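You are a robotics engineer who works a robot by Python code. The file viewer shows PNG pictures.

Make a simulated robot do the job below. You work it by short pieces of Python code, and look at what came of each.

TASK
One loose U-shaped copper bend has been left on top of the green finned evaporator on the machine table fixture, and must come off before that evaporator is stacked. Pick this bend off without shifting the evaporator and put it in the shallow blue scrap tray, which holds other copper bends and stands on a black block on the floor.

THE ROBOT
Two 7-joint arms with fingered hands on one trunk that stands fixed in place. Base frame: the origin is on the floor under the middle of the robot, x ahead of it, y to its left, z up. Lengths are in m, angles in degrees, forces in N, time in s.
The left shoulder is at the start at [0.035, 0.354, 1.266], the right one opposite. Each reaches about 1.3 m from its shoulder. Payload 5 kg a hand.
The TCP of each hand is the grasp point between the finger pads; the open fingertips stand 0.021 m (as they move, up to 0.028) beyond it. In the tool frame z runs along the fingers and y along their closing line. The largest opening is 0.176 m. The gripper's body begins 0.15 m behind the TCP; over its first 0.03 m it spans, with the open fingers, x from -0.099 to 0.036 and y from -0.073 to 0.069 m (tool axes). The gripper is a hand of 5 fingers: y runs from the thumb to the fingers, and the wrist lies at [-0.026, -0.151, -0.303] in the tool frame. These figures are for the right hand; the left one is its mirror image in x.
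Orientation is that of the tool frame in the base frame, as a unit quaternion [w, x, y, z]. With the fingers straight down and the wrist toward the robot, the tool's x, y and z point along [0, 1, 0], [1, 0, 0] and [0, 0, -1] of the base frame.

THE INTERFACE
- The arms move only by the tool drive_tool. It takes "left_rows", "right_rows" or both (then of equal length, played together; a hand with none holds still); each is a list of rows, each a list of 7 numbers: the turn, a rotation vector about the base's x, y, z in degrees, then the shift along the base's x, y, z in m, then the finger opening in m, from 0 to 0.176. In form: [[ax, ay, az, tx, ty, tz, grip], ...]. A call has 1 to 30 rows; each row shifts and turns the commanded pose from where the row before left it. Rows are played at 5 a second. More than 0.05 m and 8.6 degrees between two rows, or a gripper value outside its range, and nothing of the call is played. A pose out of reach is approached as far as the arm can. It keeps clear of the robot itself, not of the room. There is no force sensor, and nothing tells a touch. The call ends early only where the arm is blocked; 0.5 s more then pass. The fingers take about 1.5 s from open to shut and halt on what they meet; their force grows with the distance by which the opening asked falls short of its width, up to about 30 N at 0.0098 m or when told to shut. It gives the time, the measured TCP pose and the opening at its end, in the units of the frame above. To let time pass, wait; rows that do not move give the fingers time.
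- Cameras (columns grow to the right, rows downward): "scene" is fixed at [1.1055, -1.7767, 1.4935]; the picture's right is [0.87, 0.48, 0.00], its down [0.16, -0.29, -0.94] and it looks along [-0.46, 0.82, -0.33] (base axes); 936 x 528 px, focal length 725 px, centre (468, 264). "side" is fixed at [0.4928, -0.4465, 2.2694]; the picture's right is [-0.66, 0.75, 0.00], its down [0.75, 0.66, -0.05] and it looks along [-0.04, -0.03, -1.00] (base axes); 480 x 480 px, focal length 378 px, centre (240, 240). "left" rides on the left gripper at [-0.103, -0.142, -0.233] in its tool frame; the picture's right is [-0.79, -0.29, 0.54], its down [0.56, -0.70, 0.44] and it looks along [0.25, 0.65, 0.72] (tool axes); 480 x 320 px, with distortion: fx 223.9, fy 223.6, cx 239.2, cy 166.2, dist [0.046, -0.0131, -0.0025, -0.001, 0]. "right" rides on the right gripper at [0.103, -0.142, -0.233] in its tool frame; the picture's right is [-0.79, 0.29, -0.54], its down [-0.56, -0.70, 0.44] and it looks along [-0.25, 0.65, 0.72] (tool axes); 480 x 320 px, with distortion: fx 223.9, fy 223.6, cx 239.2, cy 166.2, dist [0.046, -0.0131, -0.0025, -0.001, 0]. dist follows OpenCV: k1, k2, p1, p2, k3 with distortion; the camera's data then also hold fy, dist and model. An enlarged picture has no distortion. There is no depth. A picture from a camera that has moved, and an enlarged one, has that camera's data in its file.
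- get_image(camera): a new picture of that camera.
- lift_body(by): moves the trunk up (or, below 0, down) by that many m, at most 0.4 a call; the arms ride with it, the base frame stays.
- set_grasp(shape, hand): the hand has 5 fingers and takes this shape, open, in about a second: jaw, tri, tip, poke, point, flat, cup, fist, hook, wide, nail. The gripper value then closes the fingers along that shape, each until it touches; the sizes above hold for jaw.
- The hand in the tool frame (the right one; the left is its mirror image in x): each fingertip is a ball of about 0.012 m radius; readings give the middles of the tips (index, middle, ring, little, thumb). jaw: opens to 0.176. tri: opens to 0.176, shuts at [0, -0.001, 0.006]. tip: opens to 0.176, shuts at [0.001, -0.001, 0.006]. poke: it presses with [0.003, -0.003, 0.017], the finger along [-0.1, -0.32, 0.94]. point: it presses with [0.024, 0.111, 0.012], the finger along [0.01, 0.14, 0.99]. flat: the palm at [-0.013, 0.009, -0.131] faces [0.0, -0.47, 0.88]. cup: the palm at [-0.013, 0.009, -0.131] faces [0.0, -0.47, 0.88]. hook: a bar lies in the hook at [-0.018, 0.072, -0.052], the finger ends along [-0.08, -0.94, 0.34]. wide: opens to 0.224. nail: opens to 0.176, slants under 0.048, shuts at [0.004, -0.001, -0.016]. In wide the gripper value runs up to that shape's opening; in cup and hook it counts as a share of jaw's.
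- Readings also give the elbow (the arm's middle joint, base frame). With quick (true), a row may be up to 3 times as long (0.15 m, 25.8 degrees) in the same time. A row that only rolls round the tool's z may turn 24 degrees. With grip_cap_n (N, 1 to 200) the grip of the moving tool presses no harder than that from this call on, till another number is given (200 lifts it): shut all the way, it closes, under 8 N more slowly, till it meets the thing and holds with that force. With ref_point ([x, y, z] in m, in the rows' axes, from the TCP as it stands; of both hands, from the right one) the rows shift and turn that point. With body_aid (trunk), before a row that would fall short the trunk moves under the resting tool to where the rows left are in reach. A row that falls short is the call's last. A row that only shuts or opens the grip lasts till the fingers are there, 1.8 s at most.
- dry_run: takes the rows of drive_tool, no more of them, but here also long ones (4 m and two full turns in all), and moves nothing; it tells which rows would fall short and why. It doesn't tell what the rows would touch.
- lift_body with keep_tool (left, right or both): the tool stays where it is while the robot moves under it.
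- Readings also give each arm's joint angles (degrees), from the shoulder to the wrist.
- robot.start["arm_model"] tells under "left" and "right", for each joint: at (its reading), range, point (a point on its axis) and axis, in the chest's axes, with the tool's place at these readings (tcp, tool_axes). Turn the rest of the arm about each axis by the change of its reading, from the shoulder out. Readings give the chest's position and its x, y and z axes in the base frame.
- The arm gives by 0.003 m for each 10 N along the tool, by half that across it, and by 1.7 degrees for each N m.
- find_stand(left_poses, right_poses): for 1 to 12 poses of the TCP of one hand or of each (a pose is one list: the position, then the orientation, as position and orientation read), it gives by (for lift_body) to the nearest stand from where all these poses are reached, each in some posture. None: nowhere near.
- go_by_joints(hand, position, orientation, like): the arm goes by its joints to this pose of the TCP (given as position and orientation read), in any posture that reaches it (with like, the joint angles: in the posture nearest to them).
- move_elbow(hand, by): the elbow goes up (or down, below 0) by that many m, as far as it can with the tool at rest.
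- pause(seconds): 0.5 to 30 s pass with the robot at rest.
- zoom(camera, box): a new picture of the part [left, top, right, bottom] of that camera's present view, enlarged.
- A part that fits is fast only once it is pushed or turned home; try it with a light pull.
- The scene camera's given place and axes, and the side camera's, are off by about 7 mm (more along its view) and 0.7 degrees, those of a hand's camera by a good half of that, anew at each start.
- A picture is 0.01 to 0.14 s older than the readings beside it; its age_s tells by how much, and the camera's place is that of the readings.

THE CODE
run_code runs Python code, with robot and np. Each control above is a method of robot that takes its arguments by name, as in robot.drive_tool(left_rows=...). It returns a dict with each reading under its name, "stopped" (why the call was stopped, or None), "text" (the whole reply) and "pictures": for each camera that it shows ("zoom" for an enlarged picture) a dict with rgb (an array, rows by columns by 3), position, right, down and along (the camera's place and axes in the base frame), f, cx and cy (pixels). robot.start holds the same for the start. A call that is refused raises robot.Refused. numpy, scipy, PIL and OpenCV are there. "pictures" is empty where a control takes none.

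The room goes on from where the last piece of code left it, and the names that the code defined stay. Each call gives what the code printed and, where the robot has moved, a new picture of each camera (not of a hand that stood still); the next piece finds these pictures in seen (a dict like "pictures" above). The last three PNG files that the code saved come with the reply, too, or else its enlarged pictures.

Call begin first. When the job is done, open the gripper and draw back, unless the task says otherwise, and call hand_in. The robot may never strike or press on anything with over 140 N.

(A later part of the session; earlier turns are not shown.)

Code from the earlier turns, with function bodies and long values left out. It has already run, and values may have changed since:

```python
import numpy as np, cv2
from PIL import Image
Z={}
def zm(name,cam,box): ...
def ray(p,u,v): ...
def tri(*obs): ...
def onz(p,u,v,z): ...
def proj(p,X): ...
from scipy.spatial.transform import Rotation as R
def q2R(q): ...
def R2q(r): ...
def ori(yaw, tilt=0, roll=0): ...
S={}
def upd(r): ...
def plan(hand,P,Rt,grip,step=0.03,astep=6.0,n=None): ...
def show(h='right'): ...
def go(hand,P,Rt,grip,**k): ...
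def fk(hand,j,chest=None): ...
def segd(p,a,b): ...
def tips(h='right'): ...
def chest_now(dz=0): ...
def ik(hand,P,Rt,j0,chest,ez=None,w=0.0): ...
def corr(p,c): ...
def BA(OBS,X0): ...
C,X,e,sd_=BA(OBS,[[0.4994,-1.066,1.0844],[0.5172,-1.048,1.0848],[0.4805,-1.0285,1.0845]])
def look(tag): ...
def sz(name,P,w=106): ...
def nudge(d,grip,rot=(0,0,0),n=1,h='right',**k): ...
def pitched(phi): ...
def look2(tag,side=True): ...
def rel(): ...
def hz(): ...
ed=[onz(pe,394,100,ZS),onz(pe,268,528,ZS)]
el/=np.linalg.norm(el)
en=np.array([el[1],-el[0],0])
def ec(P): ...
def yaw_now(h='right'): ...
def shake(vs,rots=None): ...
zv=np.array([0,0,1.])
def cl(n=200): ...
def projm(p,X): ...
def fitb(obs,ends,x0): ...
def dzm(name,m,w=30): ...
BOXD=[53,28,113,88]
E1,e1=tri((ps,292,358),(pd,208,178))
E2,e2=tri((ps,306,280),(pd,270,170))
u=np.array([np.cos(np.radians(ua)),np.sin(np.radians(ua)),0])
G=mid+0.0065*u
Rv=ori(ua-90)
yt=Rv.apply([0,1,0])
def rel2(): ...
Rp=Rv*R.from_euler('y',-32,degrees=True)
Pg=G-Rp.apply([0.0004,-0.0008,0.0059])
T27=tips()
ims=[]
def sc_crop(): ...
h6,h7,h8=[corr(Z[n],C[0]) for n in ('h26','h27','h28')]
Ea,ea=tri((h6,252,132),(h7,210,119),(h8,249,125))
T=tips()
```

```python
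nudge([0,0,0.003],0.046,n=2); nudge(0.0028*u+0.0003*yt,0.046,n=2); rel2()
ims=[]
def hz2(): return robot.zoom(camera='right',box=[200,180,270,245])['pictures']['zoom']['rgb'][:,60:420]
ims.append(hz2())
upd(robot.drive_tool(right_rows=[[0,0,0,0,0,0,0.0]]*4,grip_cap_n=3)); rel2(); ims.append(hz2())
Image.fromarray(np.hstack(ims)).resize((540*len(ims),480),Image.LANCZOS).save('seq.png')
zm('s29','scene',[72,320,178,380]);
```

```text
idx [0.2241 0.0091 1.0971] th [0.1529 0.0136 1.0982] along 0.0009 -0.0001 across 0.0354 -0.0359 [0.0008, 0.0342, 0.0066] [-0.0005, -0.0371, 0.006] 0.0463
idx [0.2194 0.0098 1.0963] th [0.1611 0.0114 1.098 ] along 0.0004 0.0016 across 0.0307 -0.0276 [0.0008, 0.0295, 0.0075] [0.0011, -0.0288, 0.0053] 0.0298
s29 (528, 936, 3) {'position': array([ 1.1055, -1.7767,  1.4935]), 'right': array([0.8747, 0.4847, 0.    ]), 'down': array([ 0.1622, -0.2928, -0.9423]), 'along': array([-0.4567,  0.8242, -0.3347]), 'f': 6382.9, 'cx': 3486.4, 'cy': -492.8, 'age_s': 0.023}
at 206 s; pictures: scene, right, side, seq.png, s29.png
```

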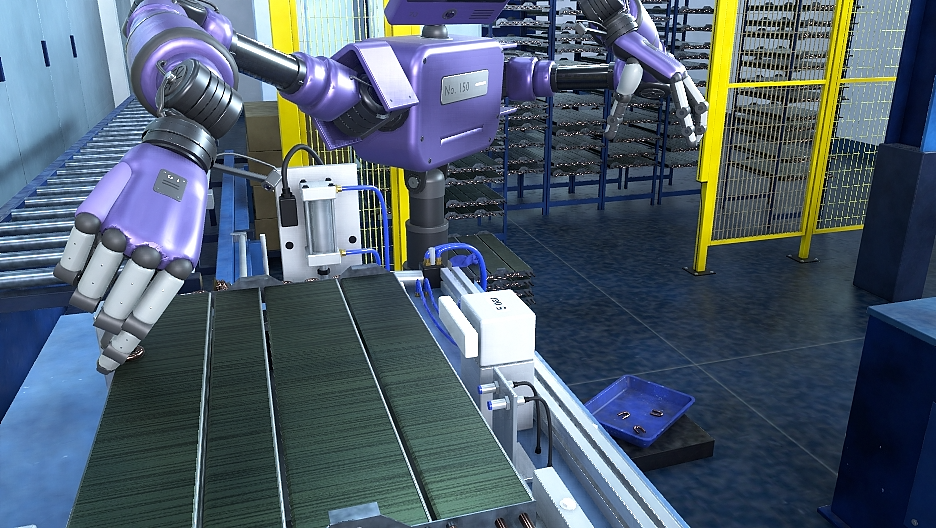

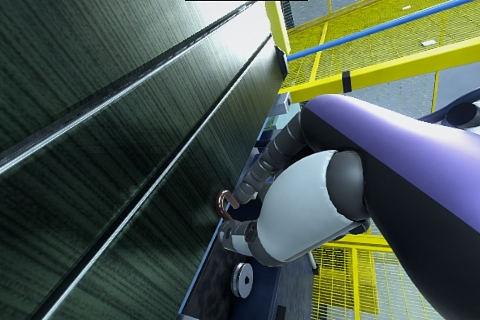

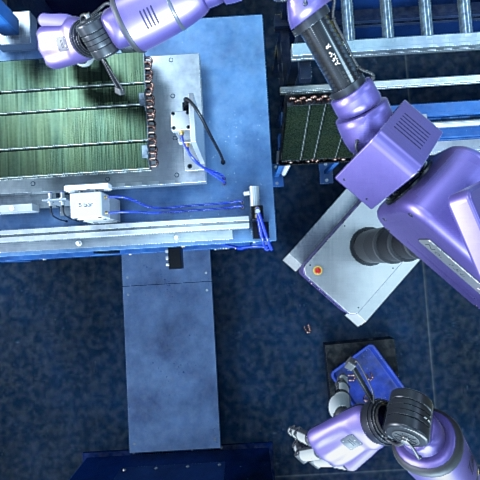

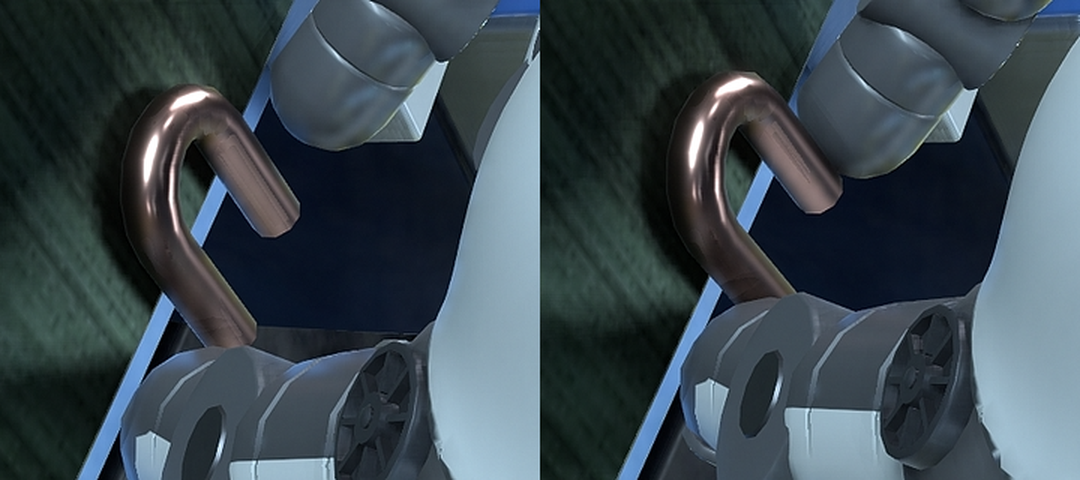

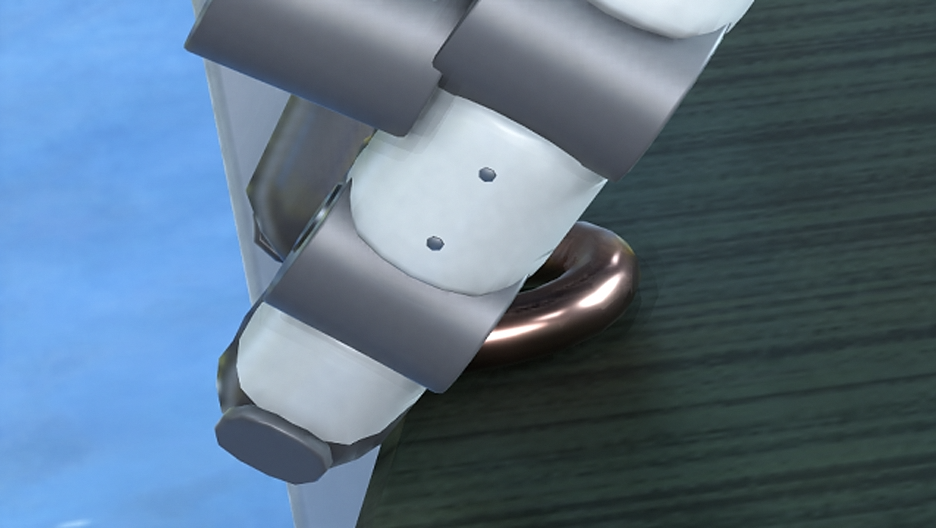

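```python
def apex_n():
    p=robot.zoom(camera='scene',box=[72,320,178,380])['pictures']['zoom']; im=p['rgb'].astype(int)
    m=(im[:,:,0]>im[:,:,1]+6)&(im[:,:,0]>35); m[:215]=False; m[380:]=False; m[:,:480]=False; m[:,720:]=False
    m=cv2.morphologyEx(m.astype(np.uint8),cv2.MORPH_OPEN,np.ones((3,3),np.uint8))>0
    ys,xs=np.nonzero(m); xm=xs.max(); ym=ys[xs>=xm-2].mean()
    return xm,ym,ec(onz(corr(p,C[1]),xm,ym,1.0925)),p['rgb']
print(apex_n()[:3])
nudge(0.0042*en,0.0,n=4); rel2(); a=apex_n(); print(a[:3]); Image.fromarray(a[3]).save('ap.png')
Image.fromarray(hz2()).resize((720,640),Image.LANCZOS).save('hh.png')
```

```text
(np.int64(631), np.float64(268.05454545454546), array([ 0.1925, -0.0261,  1.0925]))
idx [0.2191 0.0146 1.0979] th [0.1616 0.0158 1.0987] along -0.0045 -0.0028 across 0.0302 -0.0273 [0.0, 0.0287, 0.007] [0.0011, -0.0288, 0.0053] 0.0298
(np.int64(602), np.float64(273.7439024390244), array([ 0.1932, -0.0224,  1.0925]))
at 207 s; pictures: scene, side, ap.png, hh.png
```

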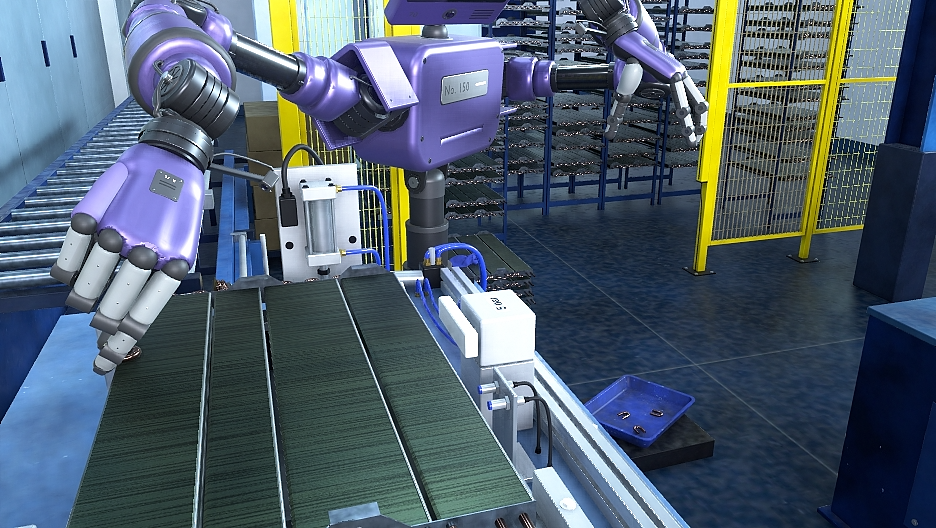

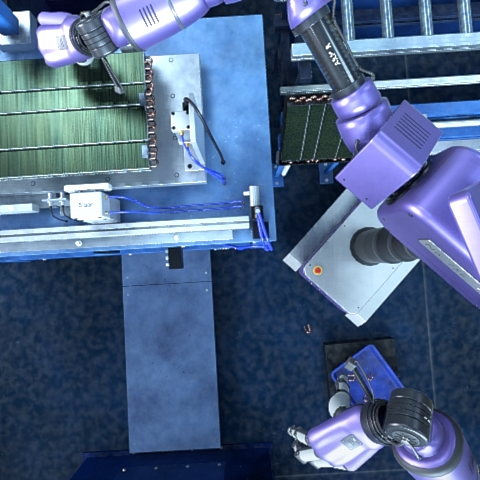

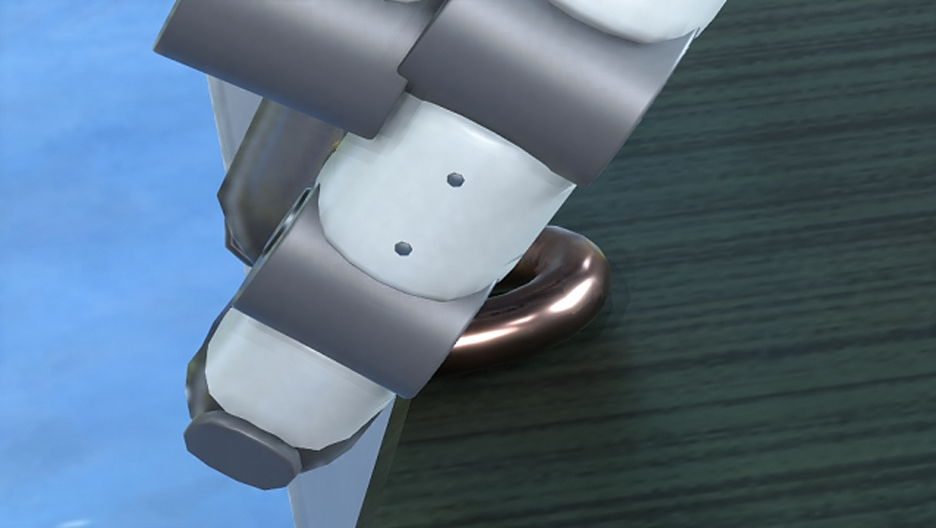

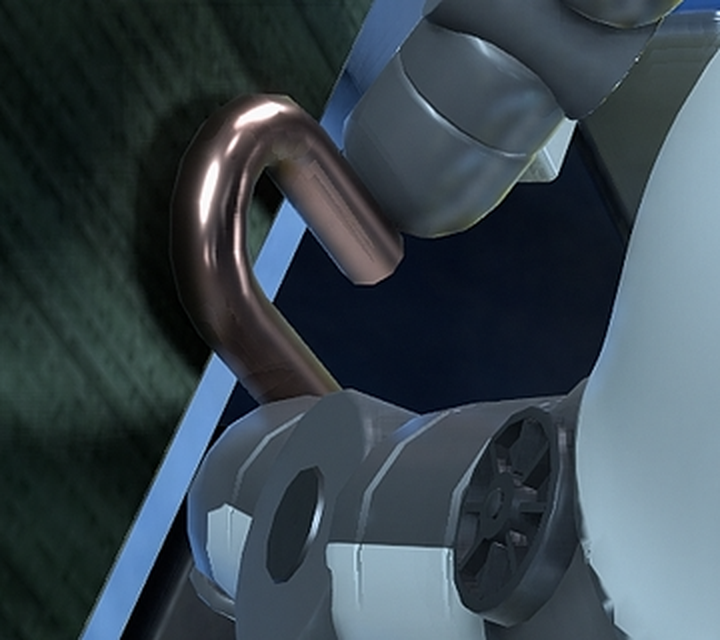

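```python
nudge(0.0014*en,0.0,n=2); rel2(); a=apex_n(); print(a[:3])
if a[2][1]<-0.0198:
    upd(robot.drive_tool(right_rows=[[0,0,0,0,0,0,w] for w in (0.030,0.034,0.038,0.042,0.042)])); rel2(); print(apex_n()[:3])
    ims=[hz2()]
    nudge(0.002*u+np.array([0,0,-0.003]),0.042,n=3); rel2(); ims.append(hz2())
    nudge([0,0,-0.002],0.042,n=2); rel2(); ims.append(hz2())
    Image.fromarray(np.hstack(ims)).resize((540*len(ims),480),Image.LANCZOS).save('seq.png')
    zm('s30','scene',[72,330,178,390]); zm('h30','right',[195,178,275,258]); T30=tips()
```

```text
idx [0.2187 0.0161 1.0986] th [0.1612 0.0173 1.0996] along -0.0059 -0.0042 across 0.0297 -0.0278 [0.0, 0.0287, 0.007] [0.0011, -0.0288, 0.0053] 0.0298
(np.int64(591), np.float64(280.4), array([ 0.195 , -0.0212,  1.0925]))
idx [0.223 0.016 1.099] th [0.1552 0.0187 1.1001] along -0.0061 -0.0053 across 0.0339 -0.0339 [-0.0004, 0.0329, 0.0069] [-0.0003, -0.0349, 0.0054] 0.0417
(np.int64(593), np.float64(277.5), array([ 0.1941, -0.0214,  1.0925]))
idx [0.2241 0.0142 1.0947] th [0.1545 0.0166 1.0963] along -0.0043 -0.0032 across 0.0352 -0.0344 [-0.0005, 0.0347, 0.0075] [-0.0003, -0.0349, 0.0054] 0.042
idx [0.2243 0.0157 1.0933] th [0.1562 0.017  1.0942] along -0.0058 -0.0036 across 0.0353 -0.0328 [-0.0017, 0.0332, 0.0075] [-0.0003, -0.0349, 0.0054] 0.0371
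s30 (528, 936, 3) {'position': array([ 1.1055, -1.7767,  1.4935]), 'right': array([0.8747, 0.4847, 0.    ]), 'down': array([ 0.1622, -0.2928, -0.9423]), 'along': array([-0.4567,  0.8242, -0.3347]), 'f': 6382.9, 'cx': 3486.4, 'cy': -580.8, 'age_s': 0.041}
h30 (320, 480, 3) {'position': array([ 0.3747, -1.0258,  1.2442]), 'right': array([-0.037 , -0.4773,  0.878 ]), 'down': array([-0.9941, -0.0716, -0.0808]), 'along': array([ 0.1013, -0.8759, -0.4718]), 'f': 898.8, 'cx': 256.6, 'cy': -47.5, 'age_s': 0.045}
at 212 s; pictures: scene, right, side, seq.png, s30.png, h30.png
```

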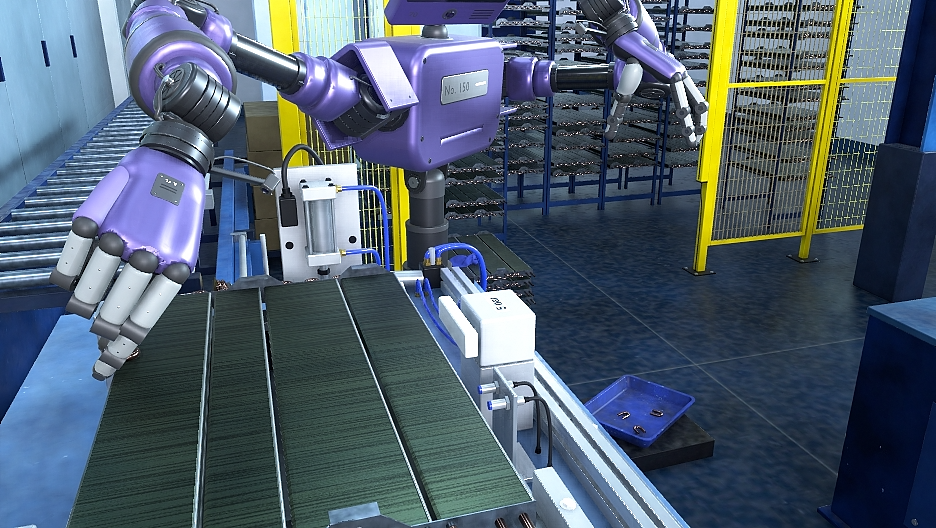

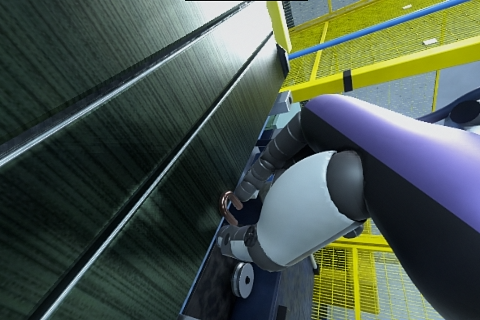

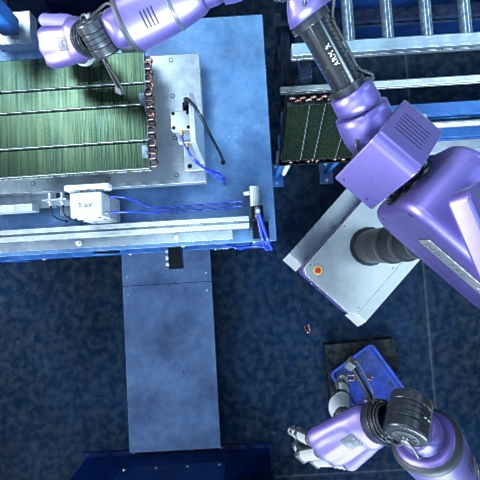

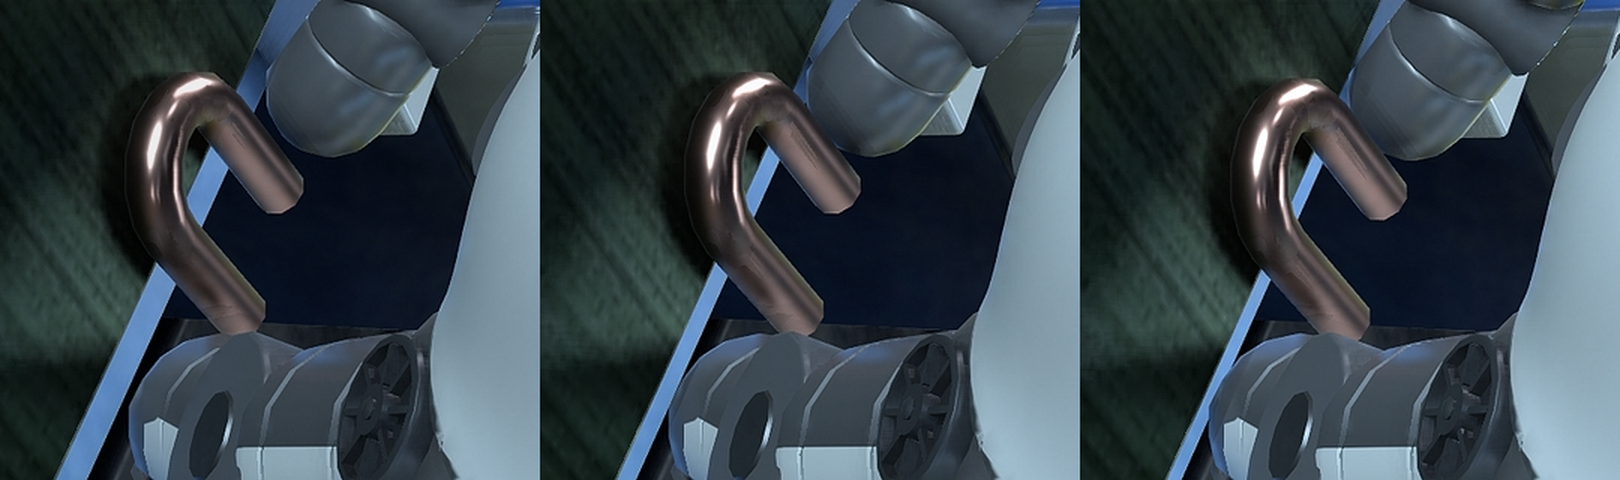

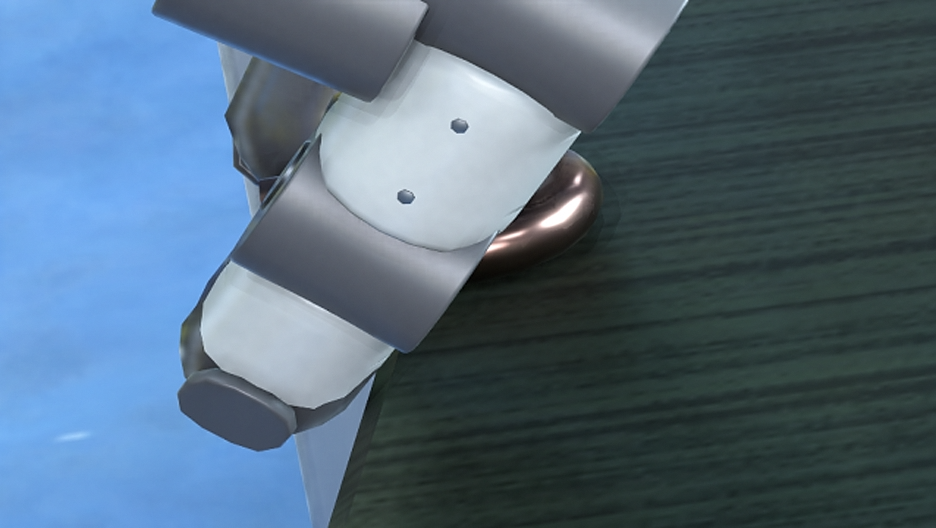

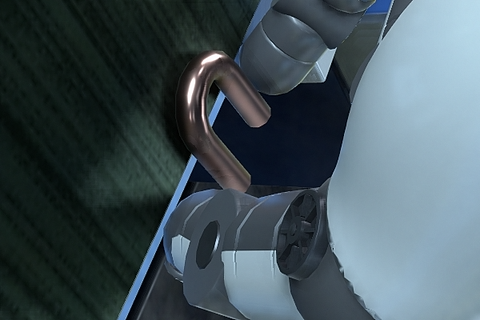

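```python
upd(robot.drive_tool(right_rows=[[0,0,0,0,0,0,0.0]]*4,grip_cap_n=6)); rel2(); ims=[hz2()]
T=tips(); sep=np.linalg.norm(T[0]-T[4]); print('sep',sep)
if sep>0.056:
    nudge([0,0,0.006],0.0,n=4); rel2(); 
    nudge(np.array([0,0,0.016])-0.004*en,0.0,n=5); rel2(); ims.append(hz2())
    nudge(-0.07*en,0.0,n=8); rel2(); ims.append(hz2())
Image.fromarray(np.hstack(ims)).resize((540*len(ims),480),Image.LANCZOS).save('seq.png')
T=tips(); sz('s31',(T[0]+T[4])/2);
```

```text
idx [0.2169 0.0139 1.0918] th [0.1611 0.018  1.0937] along -0.0036 -0.005 across 0.028 -0.0279 [0.0014, 0.0261, 0.0072] [-0.0007, -0.0298, 0.0062] 0.0273
sep 0.05594836905576435
s31 (528, 936, 3) {'position': array([ 1.1055, -1.7767,  1.4935]), 'right': array([0.8747, 0.4847, 0.    ]), 'down': array([ 0.1622, -0.2928, -0.9423]), 'along': array([-0.4567,  0.8242, -0.3347]), 'f': 6404.3, 'cx': 3659.0, 'cy': -527.1, 'age_s': 0.041}
at 214 s; pictures: scene, right, side, seq.png, s31.png
```

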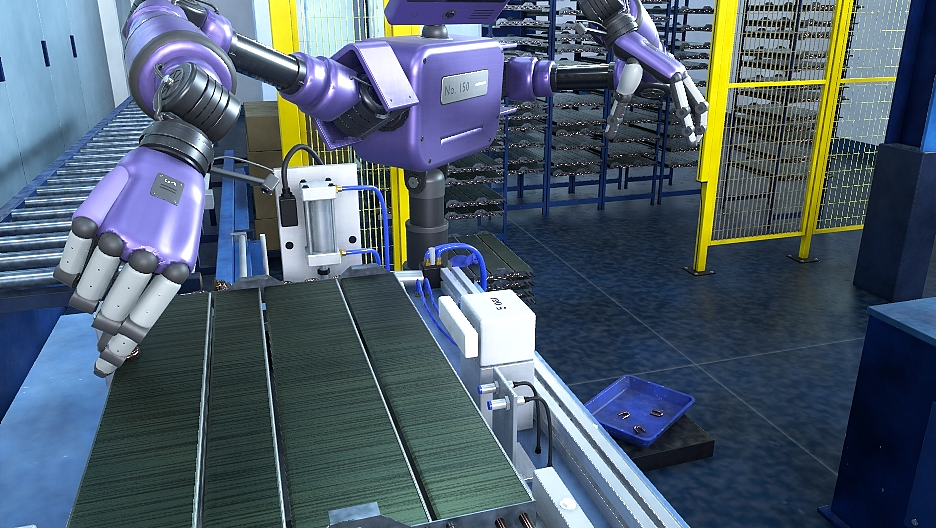

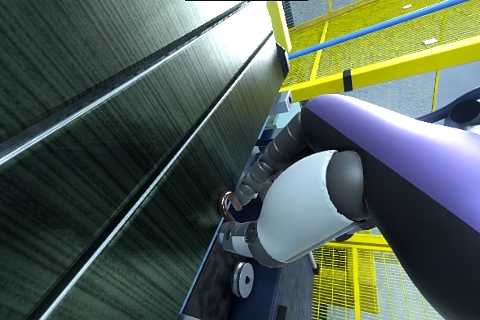

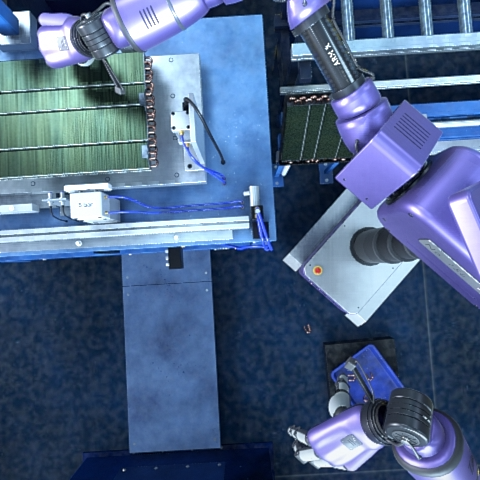

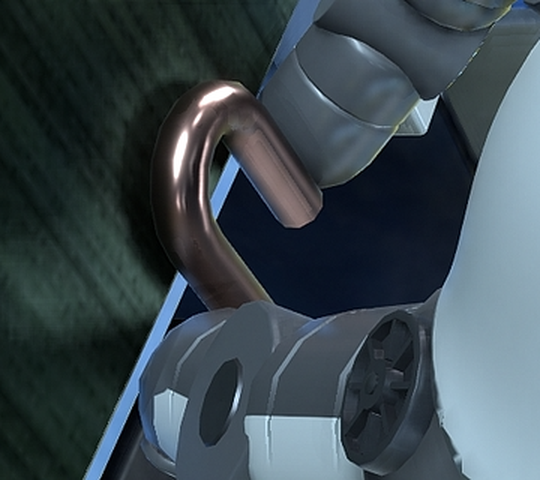

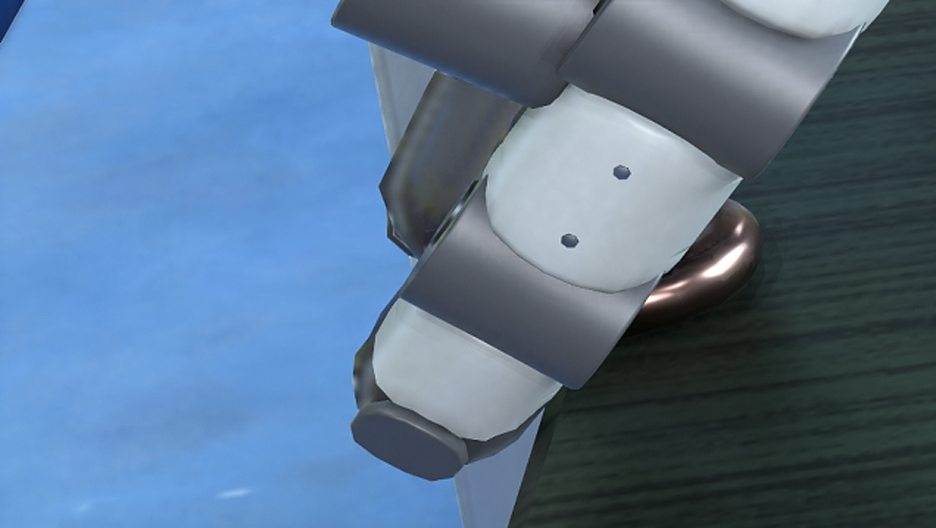

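```python
ims=[hz2()]
nudge([0,0,0.006],0.0,n=4); rel2(); ims.append(hz2())
T=tips(); sep=np.linalg.norm(T[0]-T[4]); print('sep',sep)
if sep>0.053:
    nudge(np.array([0,0,0.018])-0.003*en,0.0,n=5); rel2()
    nudge(-0.07*en,0.0,n=8); rel2(); ims.append(hz2())
Image.fromarray(np.hstack(ims)).resize((540*len(ims),480),Image.LANCZOS).save('seq.png')
T=tips(); sz('s31',(T[0]+T[4])/2);
```

```text
idx [0.2174 0.0141 1.0984] th [0.1596 0.0163 1.1024] along -0.0039 -0.0031 across 0.0284 -0.0294 [0.001, 0.0277, 0.0085] [-0.0004, -0.0301, 0.0046] 0.0275
sep 0.05794833906161585
idx [0.219  0.0108 1.1151] th [0.1613 0.013  1.1191] along -0.0007 0.0001 across 0.0303 -0.0275 [0.001, 0.0277, 0.0085] [-0.0004, -0.0301, 0.0046] 0.0275
idx [ 0.2179 -0.0596  1.1159] th [ 0.1608 -0.0572  1.1181] along 0.0698 0.0702 across 0.0326 -0.0245 [0.0013, 0.0269, 0.0067] [0.0007, -0.0302, 0.0046] 0.0298
s31 (528, 936, 3) {'position': array([ 1.1055, -1.7767,  1.4935]), 'right': array([0.8747, 0.4847, 0.    ]), 'down': array([ 0.1622, -0.2928, -0.9423]), 'along': array([-0.4567,  0.8242, -0.3347]), 'f': 6404.3, 'cx': 3108.0, 'cy': -302.8, 'age_s': 0.025}
at 219 s; pictures: scene, right, side, seq.png, s31.png
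```

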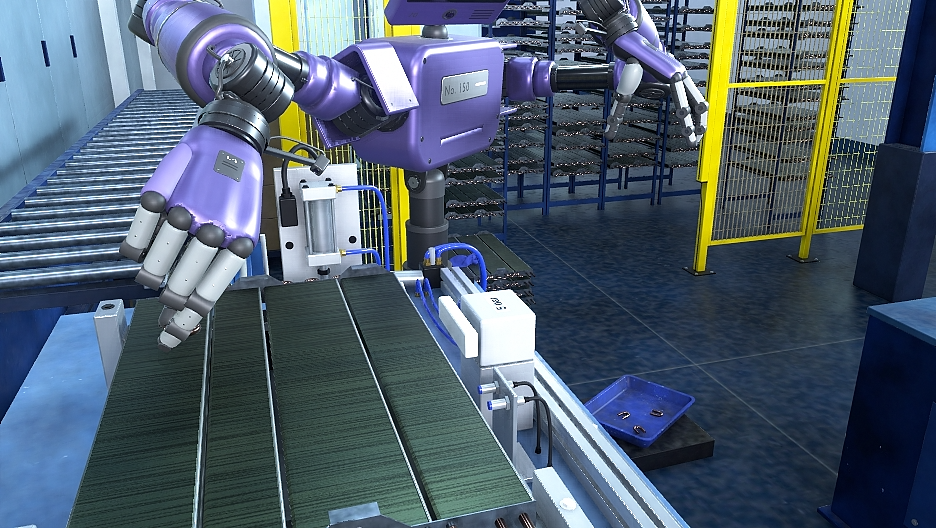

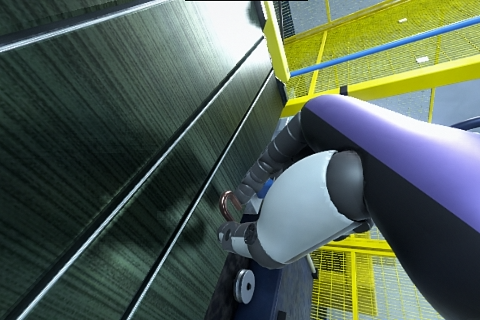

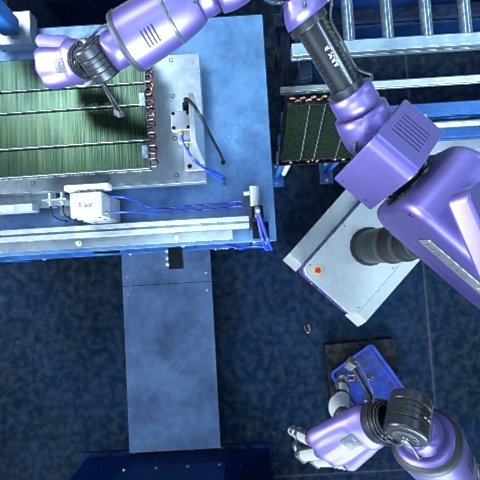

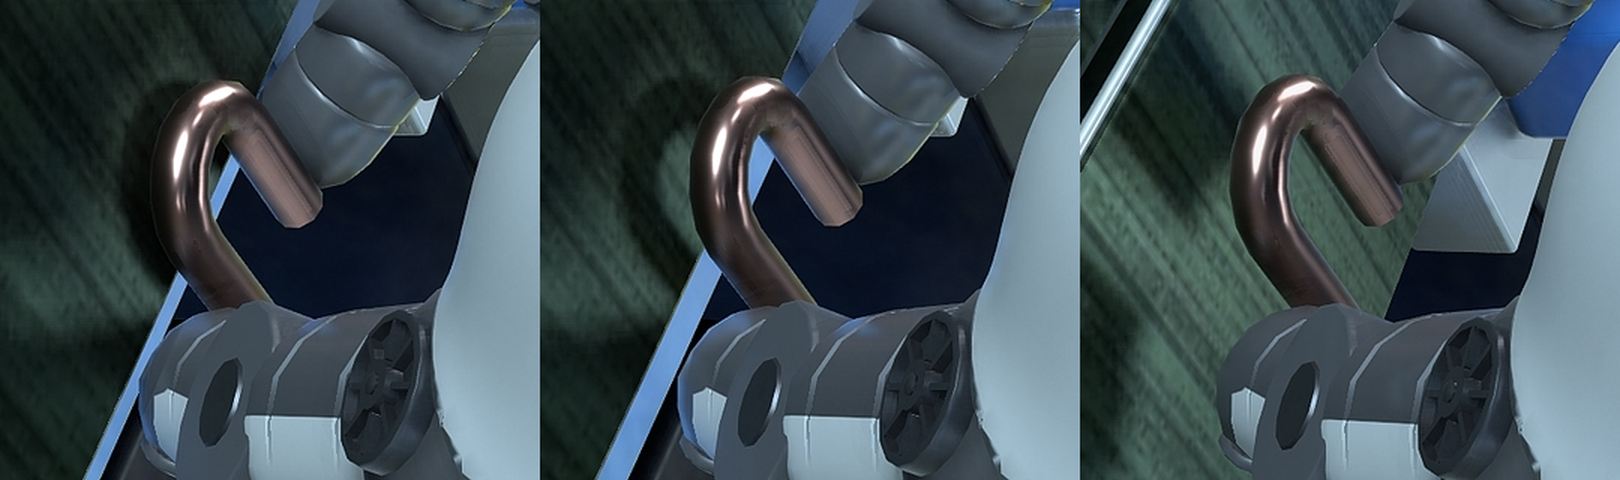

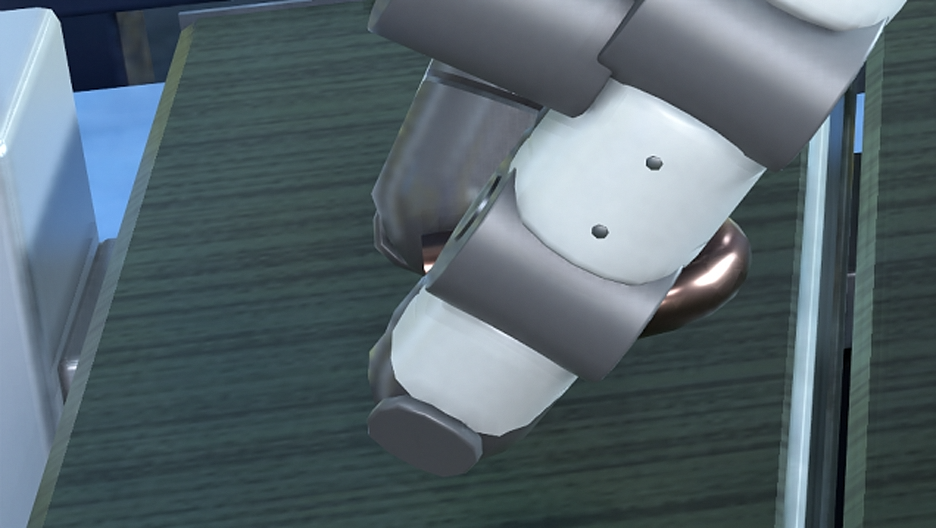

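```python
ims=[hz2()]
P=ed[0]+0.2*el-0.2*en; P[2]=1.125
r=go('right',P,ori(-44),0.0,step=0.012,astep=3); ims.append(hz2())
shake([0.03*el,0.03*el,-0.03*el,-0.03*el]*2+[0.02*en,-0.02*en,-0.02*en,0.02*en]*2+[0.012*zv,-0.012*zv]*4)
shake([0.03*el,0.03*el,-0.03*el,-0.03*el]*2+[0.02*en,-0.02*en,-0.02*en,0.02*en]*2+[0.012*zv,-0.012*zv]*4); ims.append(hz2())
Image.fromarray(np.hstack(ims)).resize((540*len(ims),480),Image.LANCZOS).save('seq.png')
```

```text
stopped None t 222.1 right [0.4968, -1.1319, 1.127] q [0.0, 0.922, 0.387, -0.001] w 0.0288 
 j [41.2, 113.5, -43.8, 81.0, 94.4, -54.5, 24.5] elb [-0.0533, -0.8245, 1.4252] chest [0.0331, 0.0001, 1.2705] [0.9976, 0.0, -0.0699] 
 tips [0.0013, 0.0269, 0.0067] [0.0005, -0.0297, 0.0054]
[ 0.2002 -0.2014  1.1272] 0.0262 [0.0014, 0.0258, 0.0077] [0.0004, -0.03, 0.0064]
[ 0.2005 -0.2011  1.1269] 0.0271 [0.0006, 0.0259, 0.0073] [0.0004, -0.03, 0.0064]
at 234 s; pictures: scene, right, side, seq.png
```

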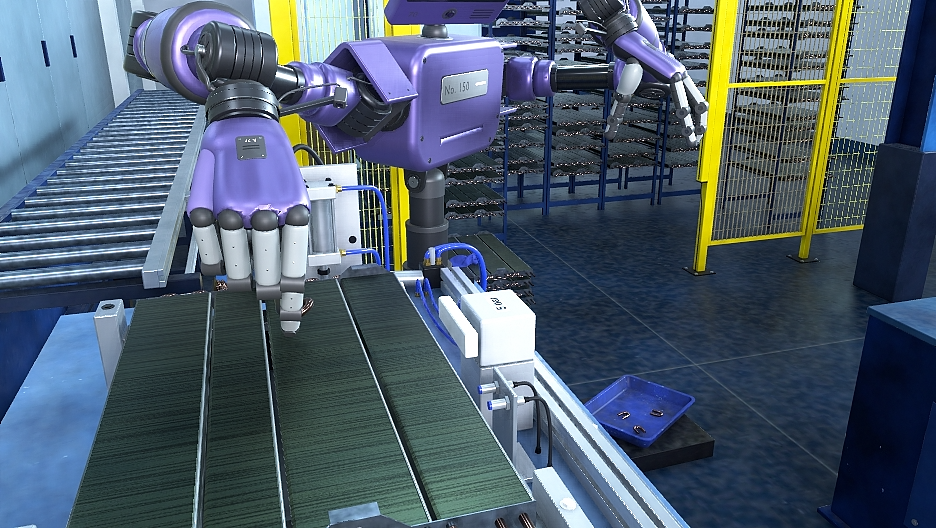

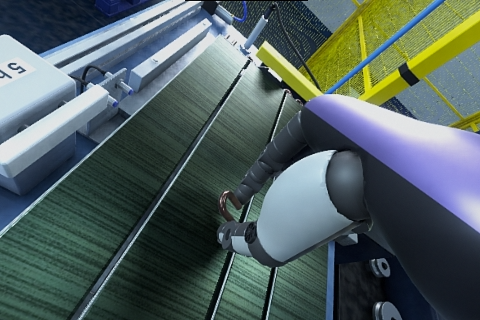

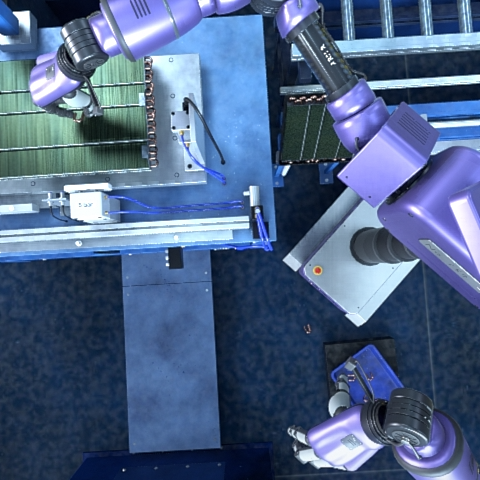

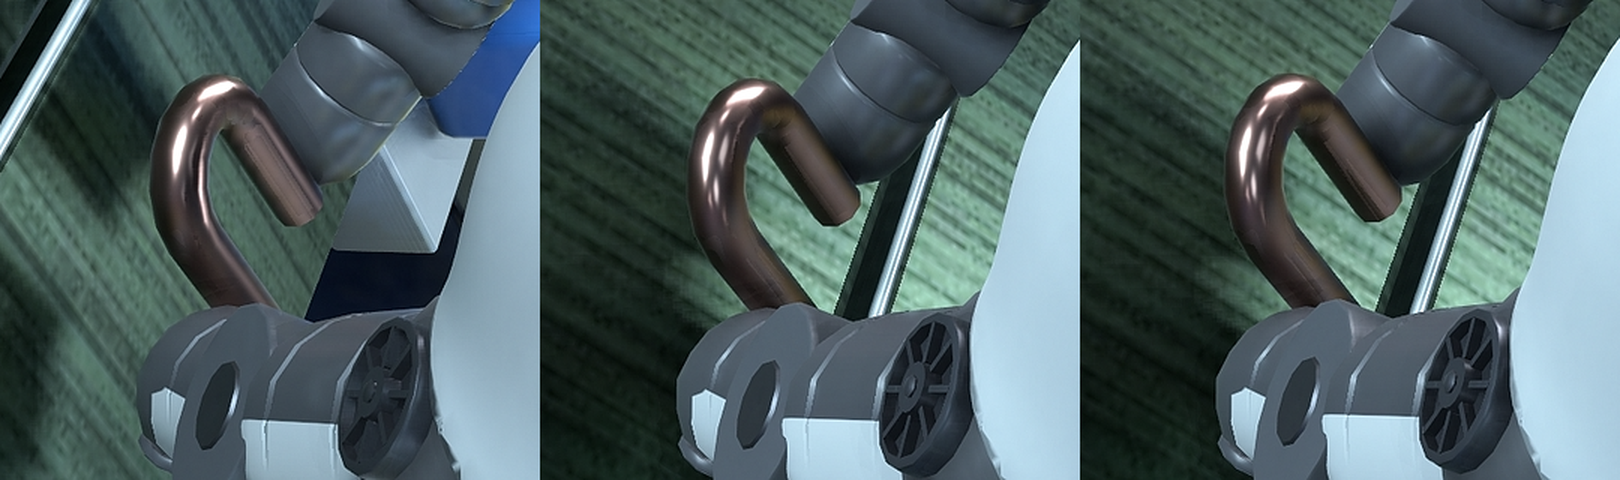

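```python
rows=plan('left',[0.75,0.45,1.2],ori(20),0.1757,step=0.04)
print(robot.dry_run(left_rows=rows)['text'])
good=[]
for P in ([0.5,0.46,0.10],[0.5,0.50,0.10],[0.45,0.48,0.10],[0.45,0.52,0.10]):
  for yaw in (60,75,90,105,120):
    for t in (10,25,40):
      for ph in (-32,0,32):
        r=robot.find_stand(right_poses=[P+R2q(ori(yaw,t)*R.from_euler('y',ph,degrees=True))])
        if r['by'] is not None: good.append((P,yaw,t,ph,r['by']))
for g in good: print(g)
print(S['clock'])
```

```text
every row is in reach
left fingertips at the last pose, as now bent (base frame): [[0.846, 0.474, 1.195], [0.835, 0.502, 1.194], [0.826, 0.53, 1.201], [0.814, 0.554, 1.233], [0.653, 0.416, 1.197]]
([0.5, 0.46, 0.1], 60, 10, 0, -0.4)
([0.5, 0.46, 0.1], 60, 10, 32, -0.4)
([0.5, 0.46, 0.1], 60, 25, 0, -0.4)
([0.5, 0.46, 0.1], 60, 25, 32, -0.4)
([0.5, 0.46, 0.1], 75, 10, 0, -0.4)
([0.5, 0.46, 0.1], 90, 10, 0, -0.4)
([0.5, 0.46, 0.1], 90, 25, 0, -0.4)
([0.5, 0.46, 0.1], 90, 40, 0, -0.4)
([0.5, 0.46, 0.1], 105, 10, 0, -0.4)
([0.5, 0.46, 0.1], 120, 10, -32, -0.4)
([0.5, 0.46, 0.1], 120, 25, -32, -0.4)
([0.5, 0.46, 0.1], 120, 40, -32, -0.4)
([0.5, 0.5, 0.1], 75, 10, 0, -0.4)
([0.5, 0.5, 0.1], 90, 25, 0, -0.4)
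([0.5, 0.5, 0.1], 120, 10, -32, -0.4)
([0.5, 0.5, 0.1], 120, 25, -32, -0.4)
([0.45, 0.48, 0.1], 60, 10, 0, -0.4)
([0.45, 0.48, 0.1], 60, 10, 32, -0.4)
([0.45, 0.48, 0.1], 75, 10, 0, -0.4)
([0.45, 0.48, 0.1], 90, 10, 0, -0.4)
([0.45, 0.48, 0.1], 105, 10, 0, -0.4)
([0.45, 0.48, 0.1], 105, 25, 0, -0.4)
([0.45, 0.52, 0.1], 60, 10, 32, -0.4)
([0.45, 0.52, 0.1], 75, 25, 0, -0.4)
233.9
at 234 s; pictures: scene, side
```

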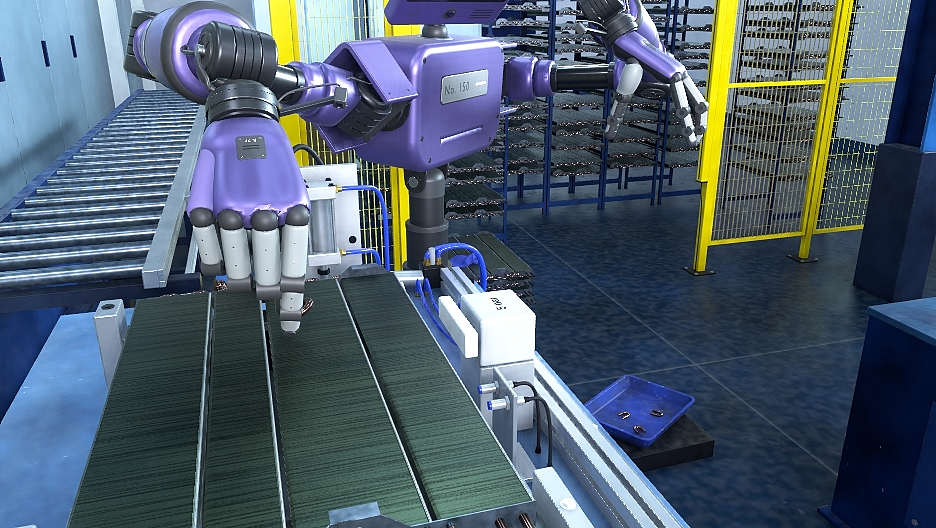

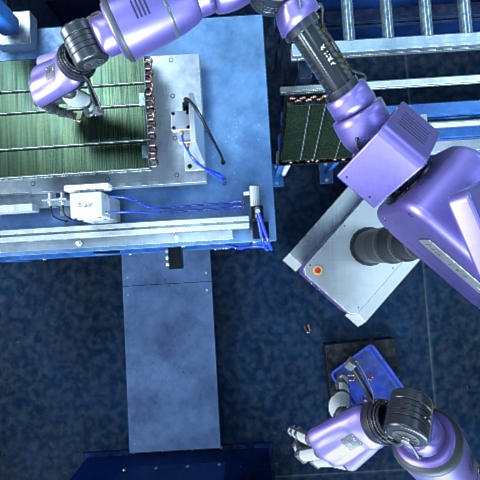

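```python
nudge([0,0,0.08],0.0,n=6); show()
r=go('left',[0.75,0.45,1.2],ori(20),0.1757,step=0.035)
rows=plan('left',[0.55,0.98,1.2],ori(55),0.1757,step=0.035); print(robot.dry_run(left_rows=rows)['text'])
r=go('left',[0.55,0.98,1.2],ori(55),0.1757,step=0.035); show()
zm('tr1','side',[310,320,430,440]); zm('tr2','scene',[560,350,740,490]);
```

```text
stopped None t 236.0 right [0.4972, -1.133, 1.2067] q [0.001, 0.921, 0.39, 0.0] w 0.0271 
 j [40.1, 112.8, -33.3, 76.7, 94.1, -63.8, 21.1] elb [-0.0476, -0.8232, 1.4283] chest [0.0326, -0.0004, 1.271] [0.9975, 0.0002, -0.0702] 
 tips [0.0006, 0.0259, 0.0073] [0.0004, -0.03, 0.0064]
stopped None t 239.9 left [0.7478, 0.4496, 1.2016] q [0.001, 0.574, 0.819, 0.001] w 0.1758 
 j [106.7, 59.1, -76.6, 112.3, 69.6, -97.8, 67.8] elb [0.3111, 0.766, 1.3421] chest [0.0312, -0.0001, 1.2695] [0.9975, 0.0, -0.0709] 
 tips [-0.0104, 0.1004, 0.0061] [0.0006, -0.1004, 0.0047]
every row is in reach
left fingertips at the last pose, as now bent (base frame): [[0.618, 1.056, 1.193], [0.593, 1.073, 1.192], [0.57, 1.091, 1.199], [0.546, 1.104, 1.231], [0.493, 0.898, 1.195]]
stopped None t 243.8 left [0.55, 0.9819, 1.2005] q [0.002, 0.303, 0.953, -0.007] w 0.1758 
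 j [103.9, 95.0, -70.3, 96.4, 63.0, -96.2, 47.4] elb [0.025, 0.8538, 1.2783] chest [0.0319, 0.0001, 1.2669] [0.9975, -0.0001, -0.0712] 
 tips [-0.0104, 0.1004, 0.0061] [0.0006, -0.1004, 0.0047]
stopped None t 243.8 right [0.4971, -1.1329, 1.2071] q [0.001, 0.921, 0.39, 0.0] w 0.03 
 j [39.6, 113.0, -32.9, 76.5, 94.5, -63.8, 21.0] elb [-0.0466, -0.8212, 1.4292] chest [0.0319, 0.0001, 1.2669] [0.9975, -0.0001, -0.0712] 
 tips [0.0011, 0.0256, 0.0073] [0.0, -0.0307, 0.0047]
tr1 (480, 480, 3) {'position': array([ 0.4928, -0.4465,  2.2694]), 'right': array([-0.6644,  0.7474,  0.    ]), 'down': array([ 0.7464,  0.6635, -0.0518]), 'along': array([-0.0387, -0.0344, -0.9987]), 'f': 1512.1, 'cx': -280.0, 'cy': -320.0, 'age_s': 0.025}
tr2 (528, 936, 3) {'position': array([ 1.1055, -1.7767,  1.4935]), 'right': array([0.8747, 0.4847, 0.    ]), 'down': array([ 0.1622, -0.2928, -0.9423]), 'along': array([-0.4567,  0.8242, -0.3347]), 'f': 2735.5, 'cx': -218.4, 'cy': -324.3, 'age_s': 0.047}
at 244 s; pictures: scene, right, left, side, tr1.png, tr2.png
```

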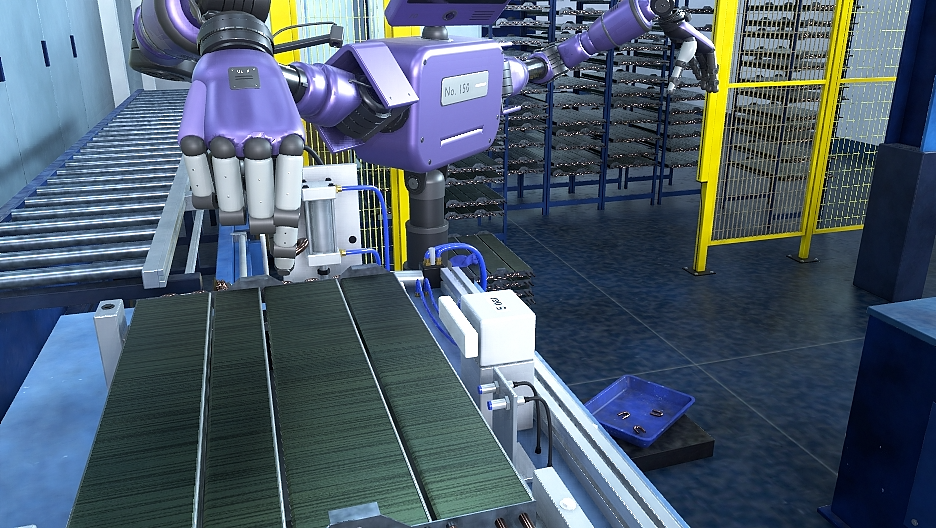

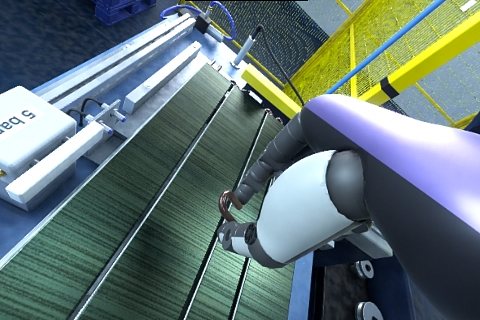

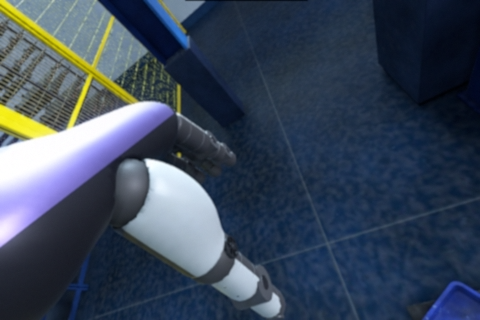

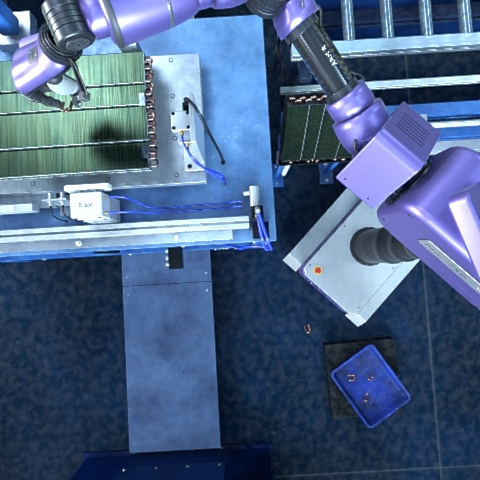

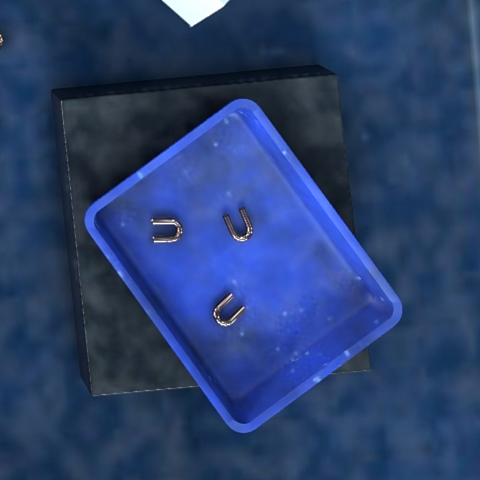

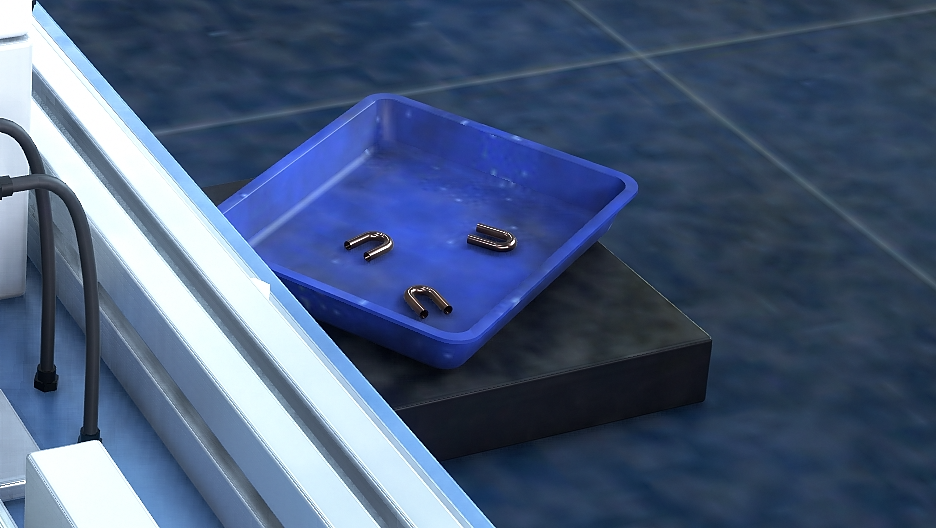

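```python
pd=corr(Z['tr1'],C[2]); ps=corr(Z['tr2'],C[1])
for a,b in (((368,245),(239,225)),((492,238),(228,310)),((428,300),(167,231)),((378,95),(401,308)),((637,184),(243,432)),((455,343),(86,221)),((711,341),(92,395))):
    print(tri((ps,*a),(pd,*b)))
print(onz(pd,243,100,0.135))
zm('a','side',[260,70,420,230]); zm('b','scene',[170,130,330,310]);
```

```text
(array([0.508 , 0.5324, 0.0934]), [np.float64(0.002342212254101642), np.float64(0.0023422122541016488)])
(array([0.6093, 0.598 , 0.0957]), [np.float64(0.0042633439781910535), np.float64(0.004263343978190851)])
(array([0.5846, 0.4631, 0.0935]), [np.float64(0.004466872850882005), np.float64(0.004466872850882017)])
(array([0.4452, 0.7546, 0.1357]), [np.float64(0.004493254844171231), np.float64(0.004493254844171452)])
(array([0.7197, 0.7053, 0.1315]), [np.float64(0.005460788553212303), np.float64(0.0054607885532124405)])
(array([0.6431, 0.3536, 0.1283]), [np.float64(0.0012421887948478325), np.float64(0.0012421887948482334)])
(array([0.8283, 0.5394, 0.0818]), [np.float64(0.004272548619410266), np.float64(0.0042725486194102515)])
[0.3724 0.4044 0.135 ]
a (480, 480, 3) {'position': array([ 0.4928, -0.4465,  2.2694]), 'right': array([-0.6644,  0.7474,  0.    ]), 'down': array([ 0.7464,  0.6635, -0.0518]), 'along': array([-0.0387, -0.0344, -0.9987]), 'f': 1134.1, 'cx': -60.0, 'cy': 510.0, 'age_s': 0.025}
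b (528, 936, 3) {'position': array([ 1.1055, -1.7767,  1.4935]), 'right': array([0.8747, 0.4847, 0.    ]), 'down': array([ 0.1622, -0.2928, -0.9423]), 'along': array([-0.4567,  0.8242, -0.3347]), 'f': 2127.6, 'cx': 1107.5, 'cy': 393.1, 'age_s': 0.047}
at 244 s; pictures: a.png, b.png
```

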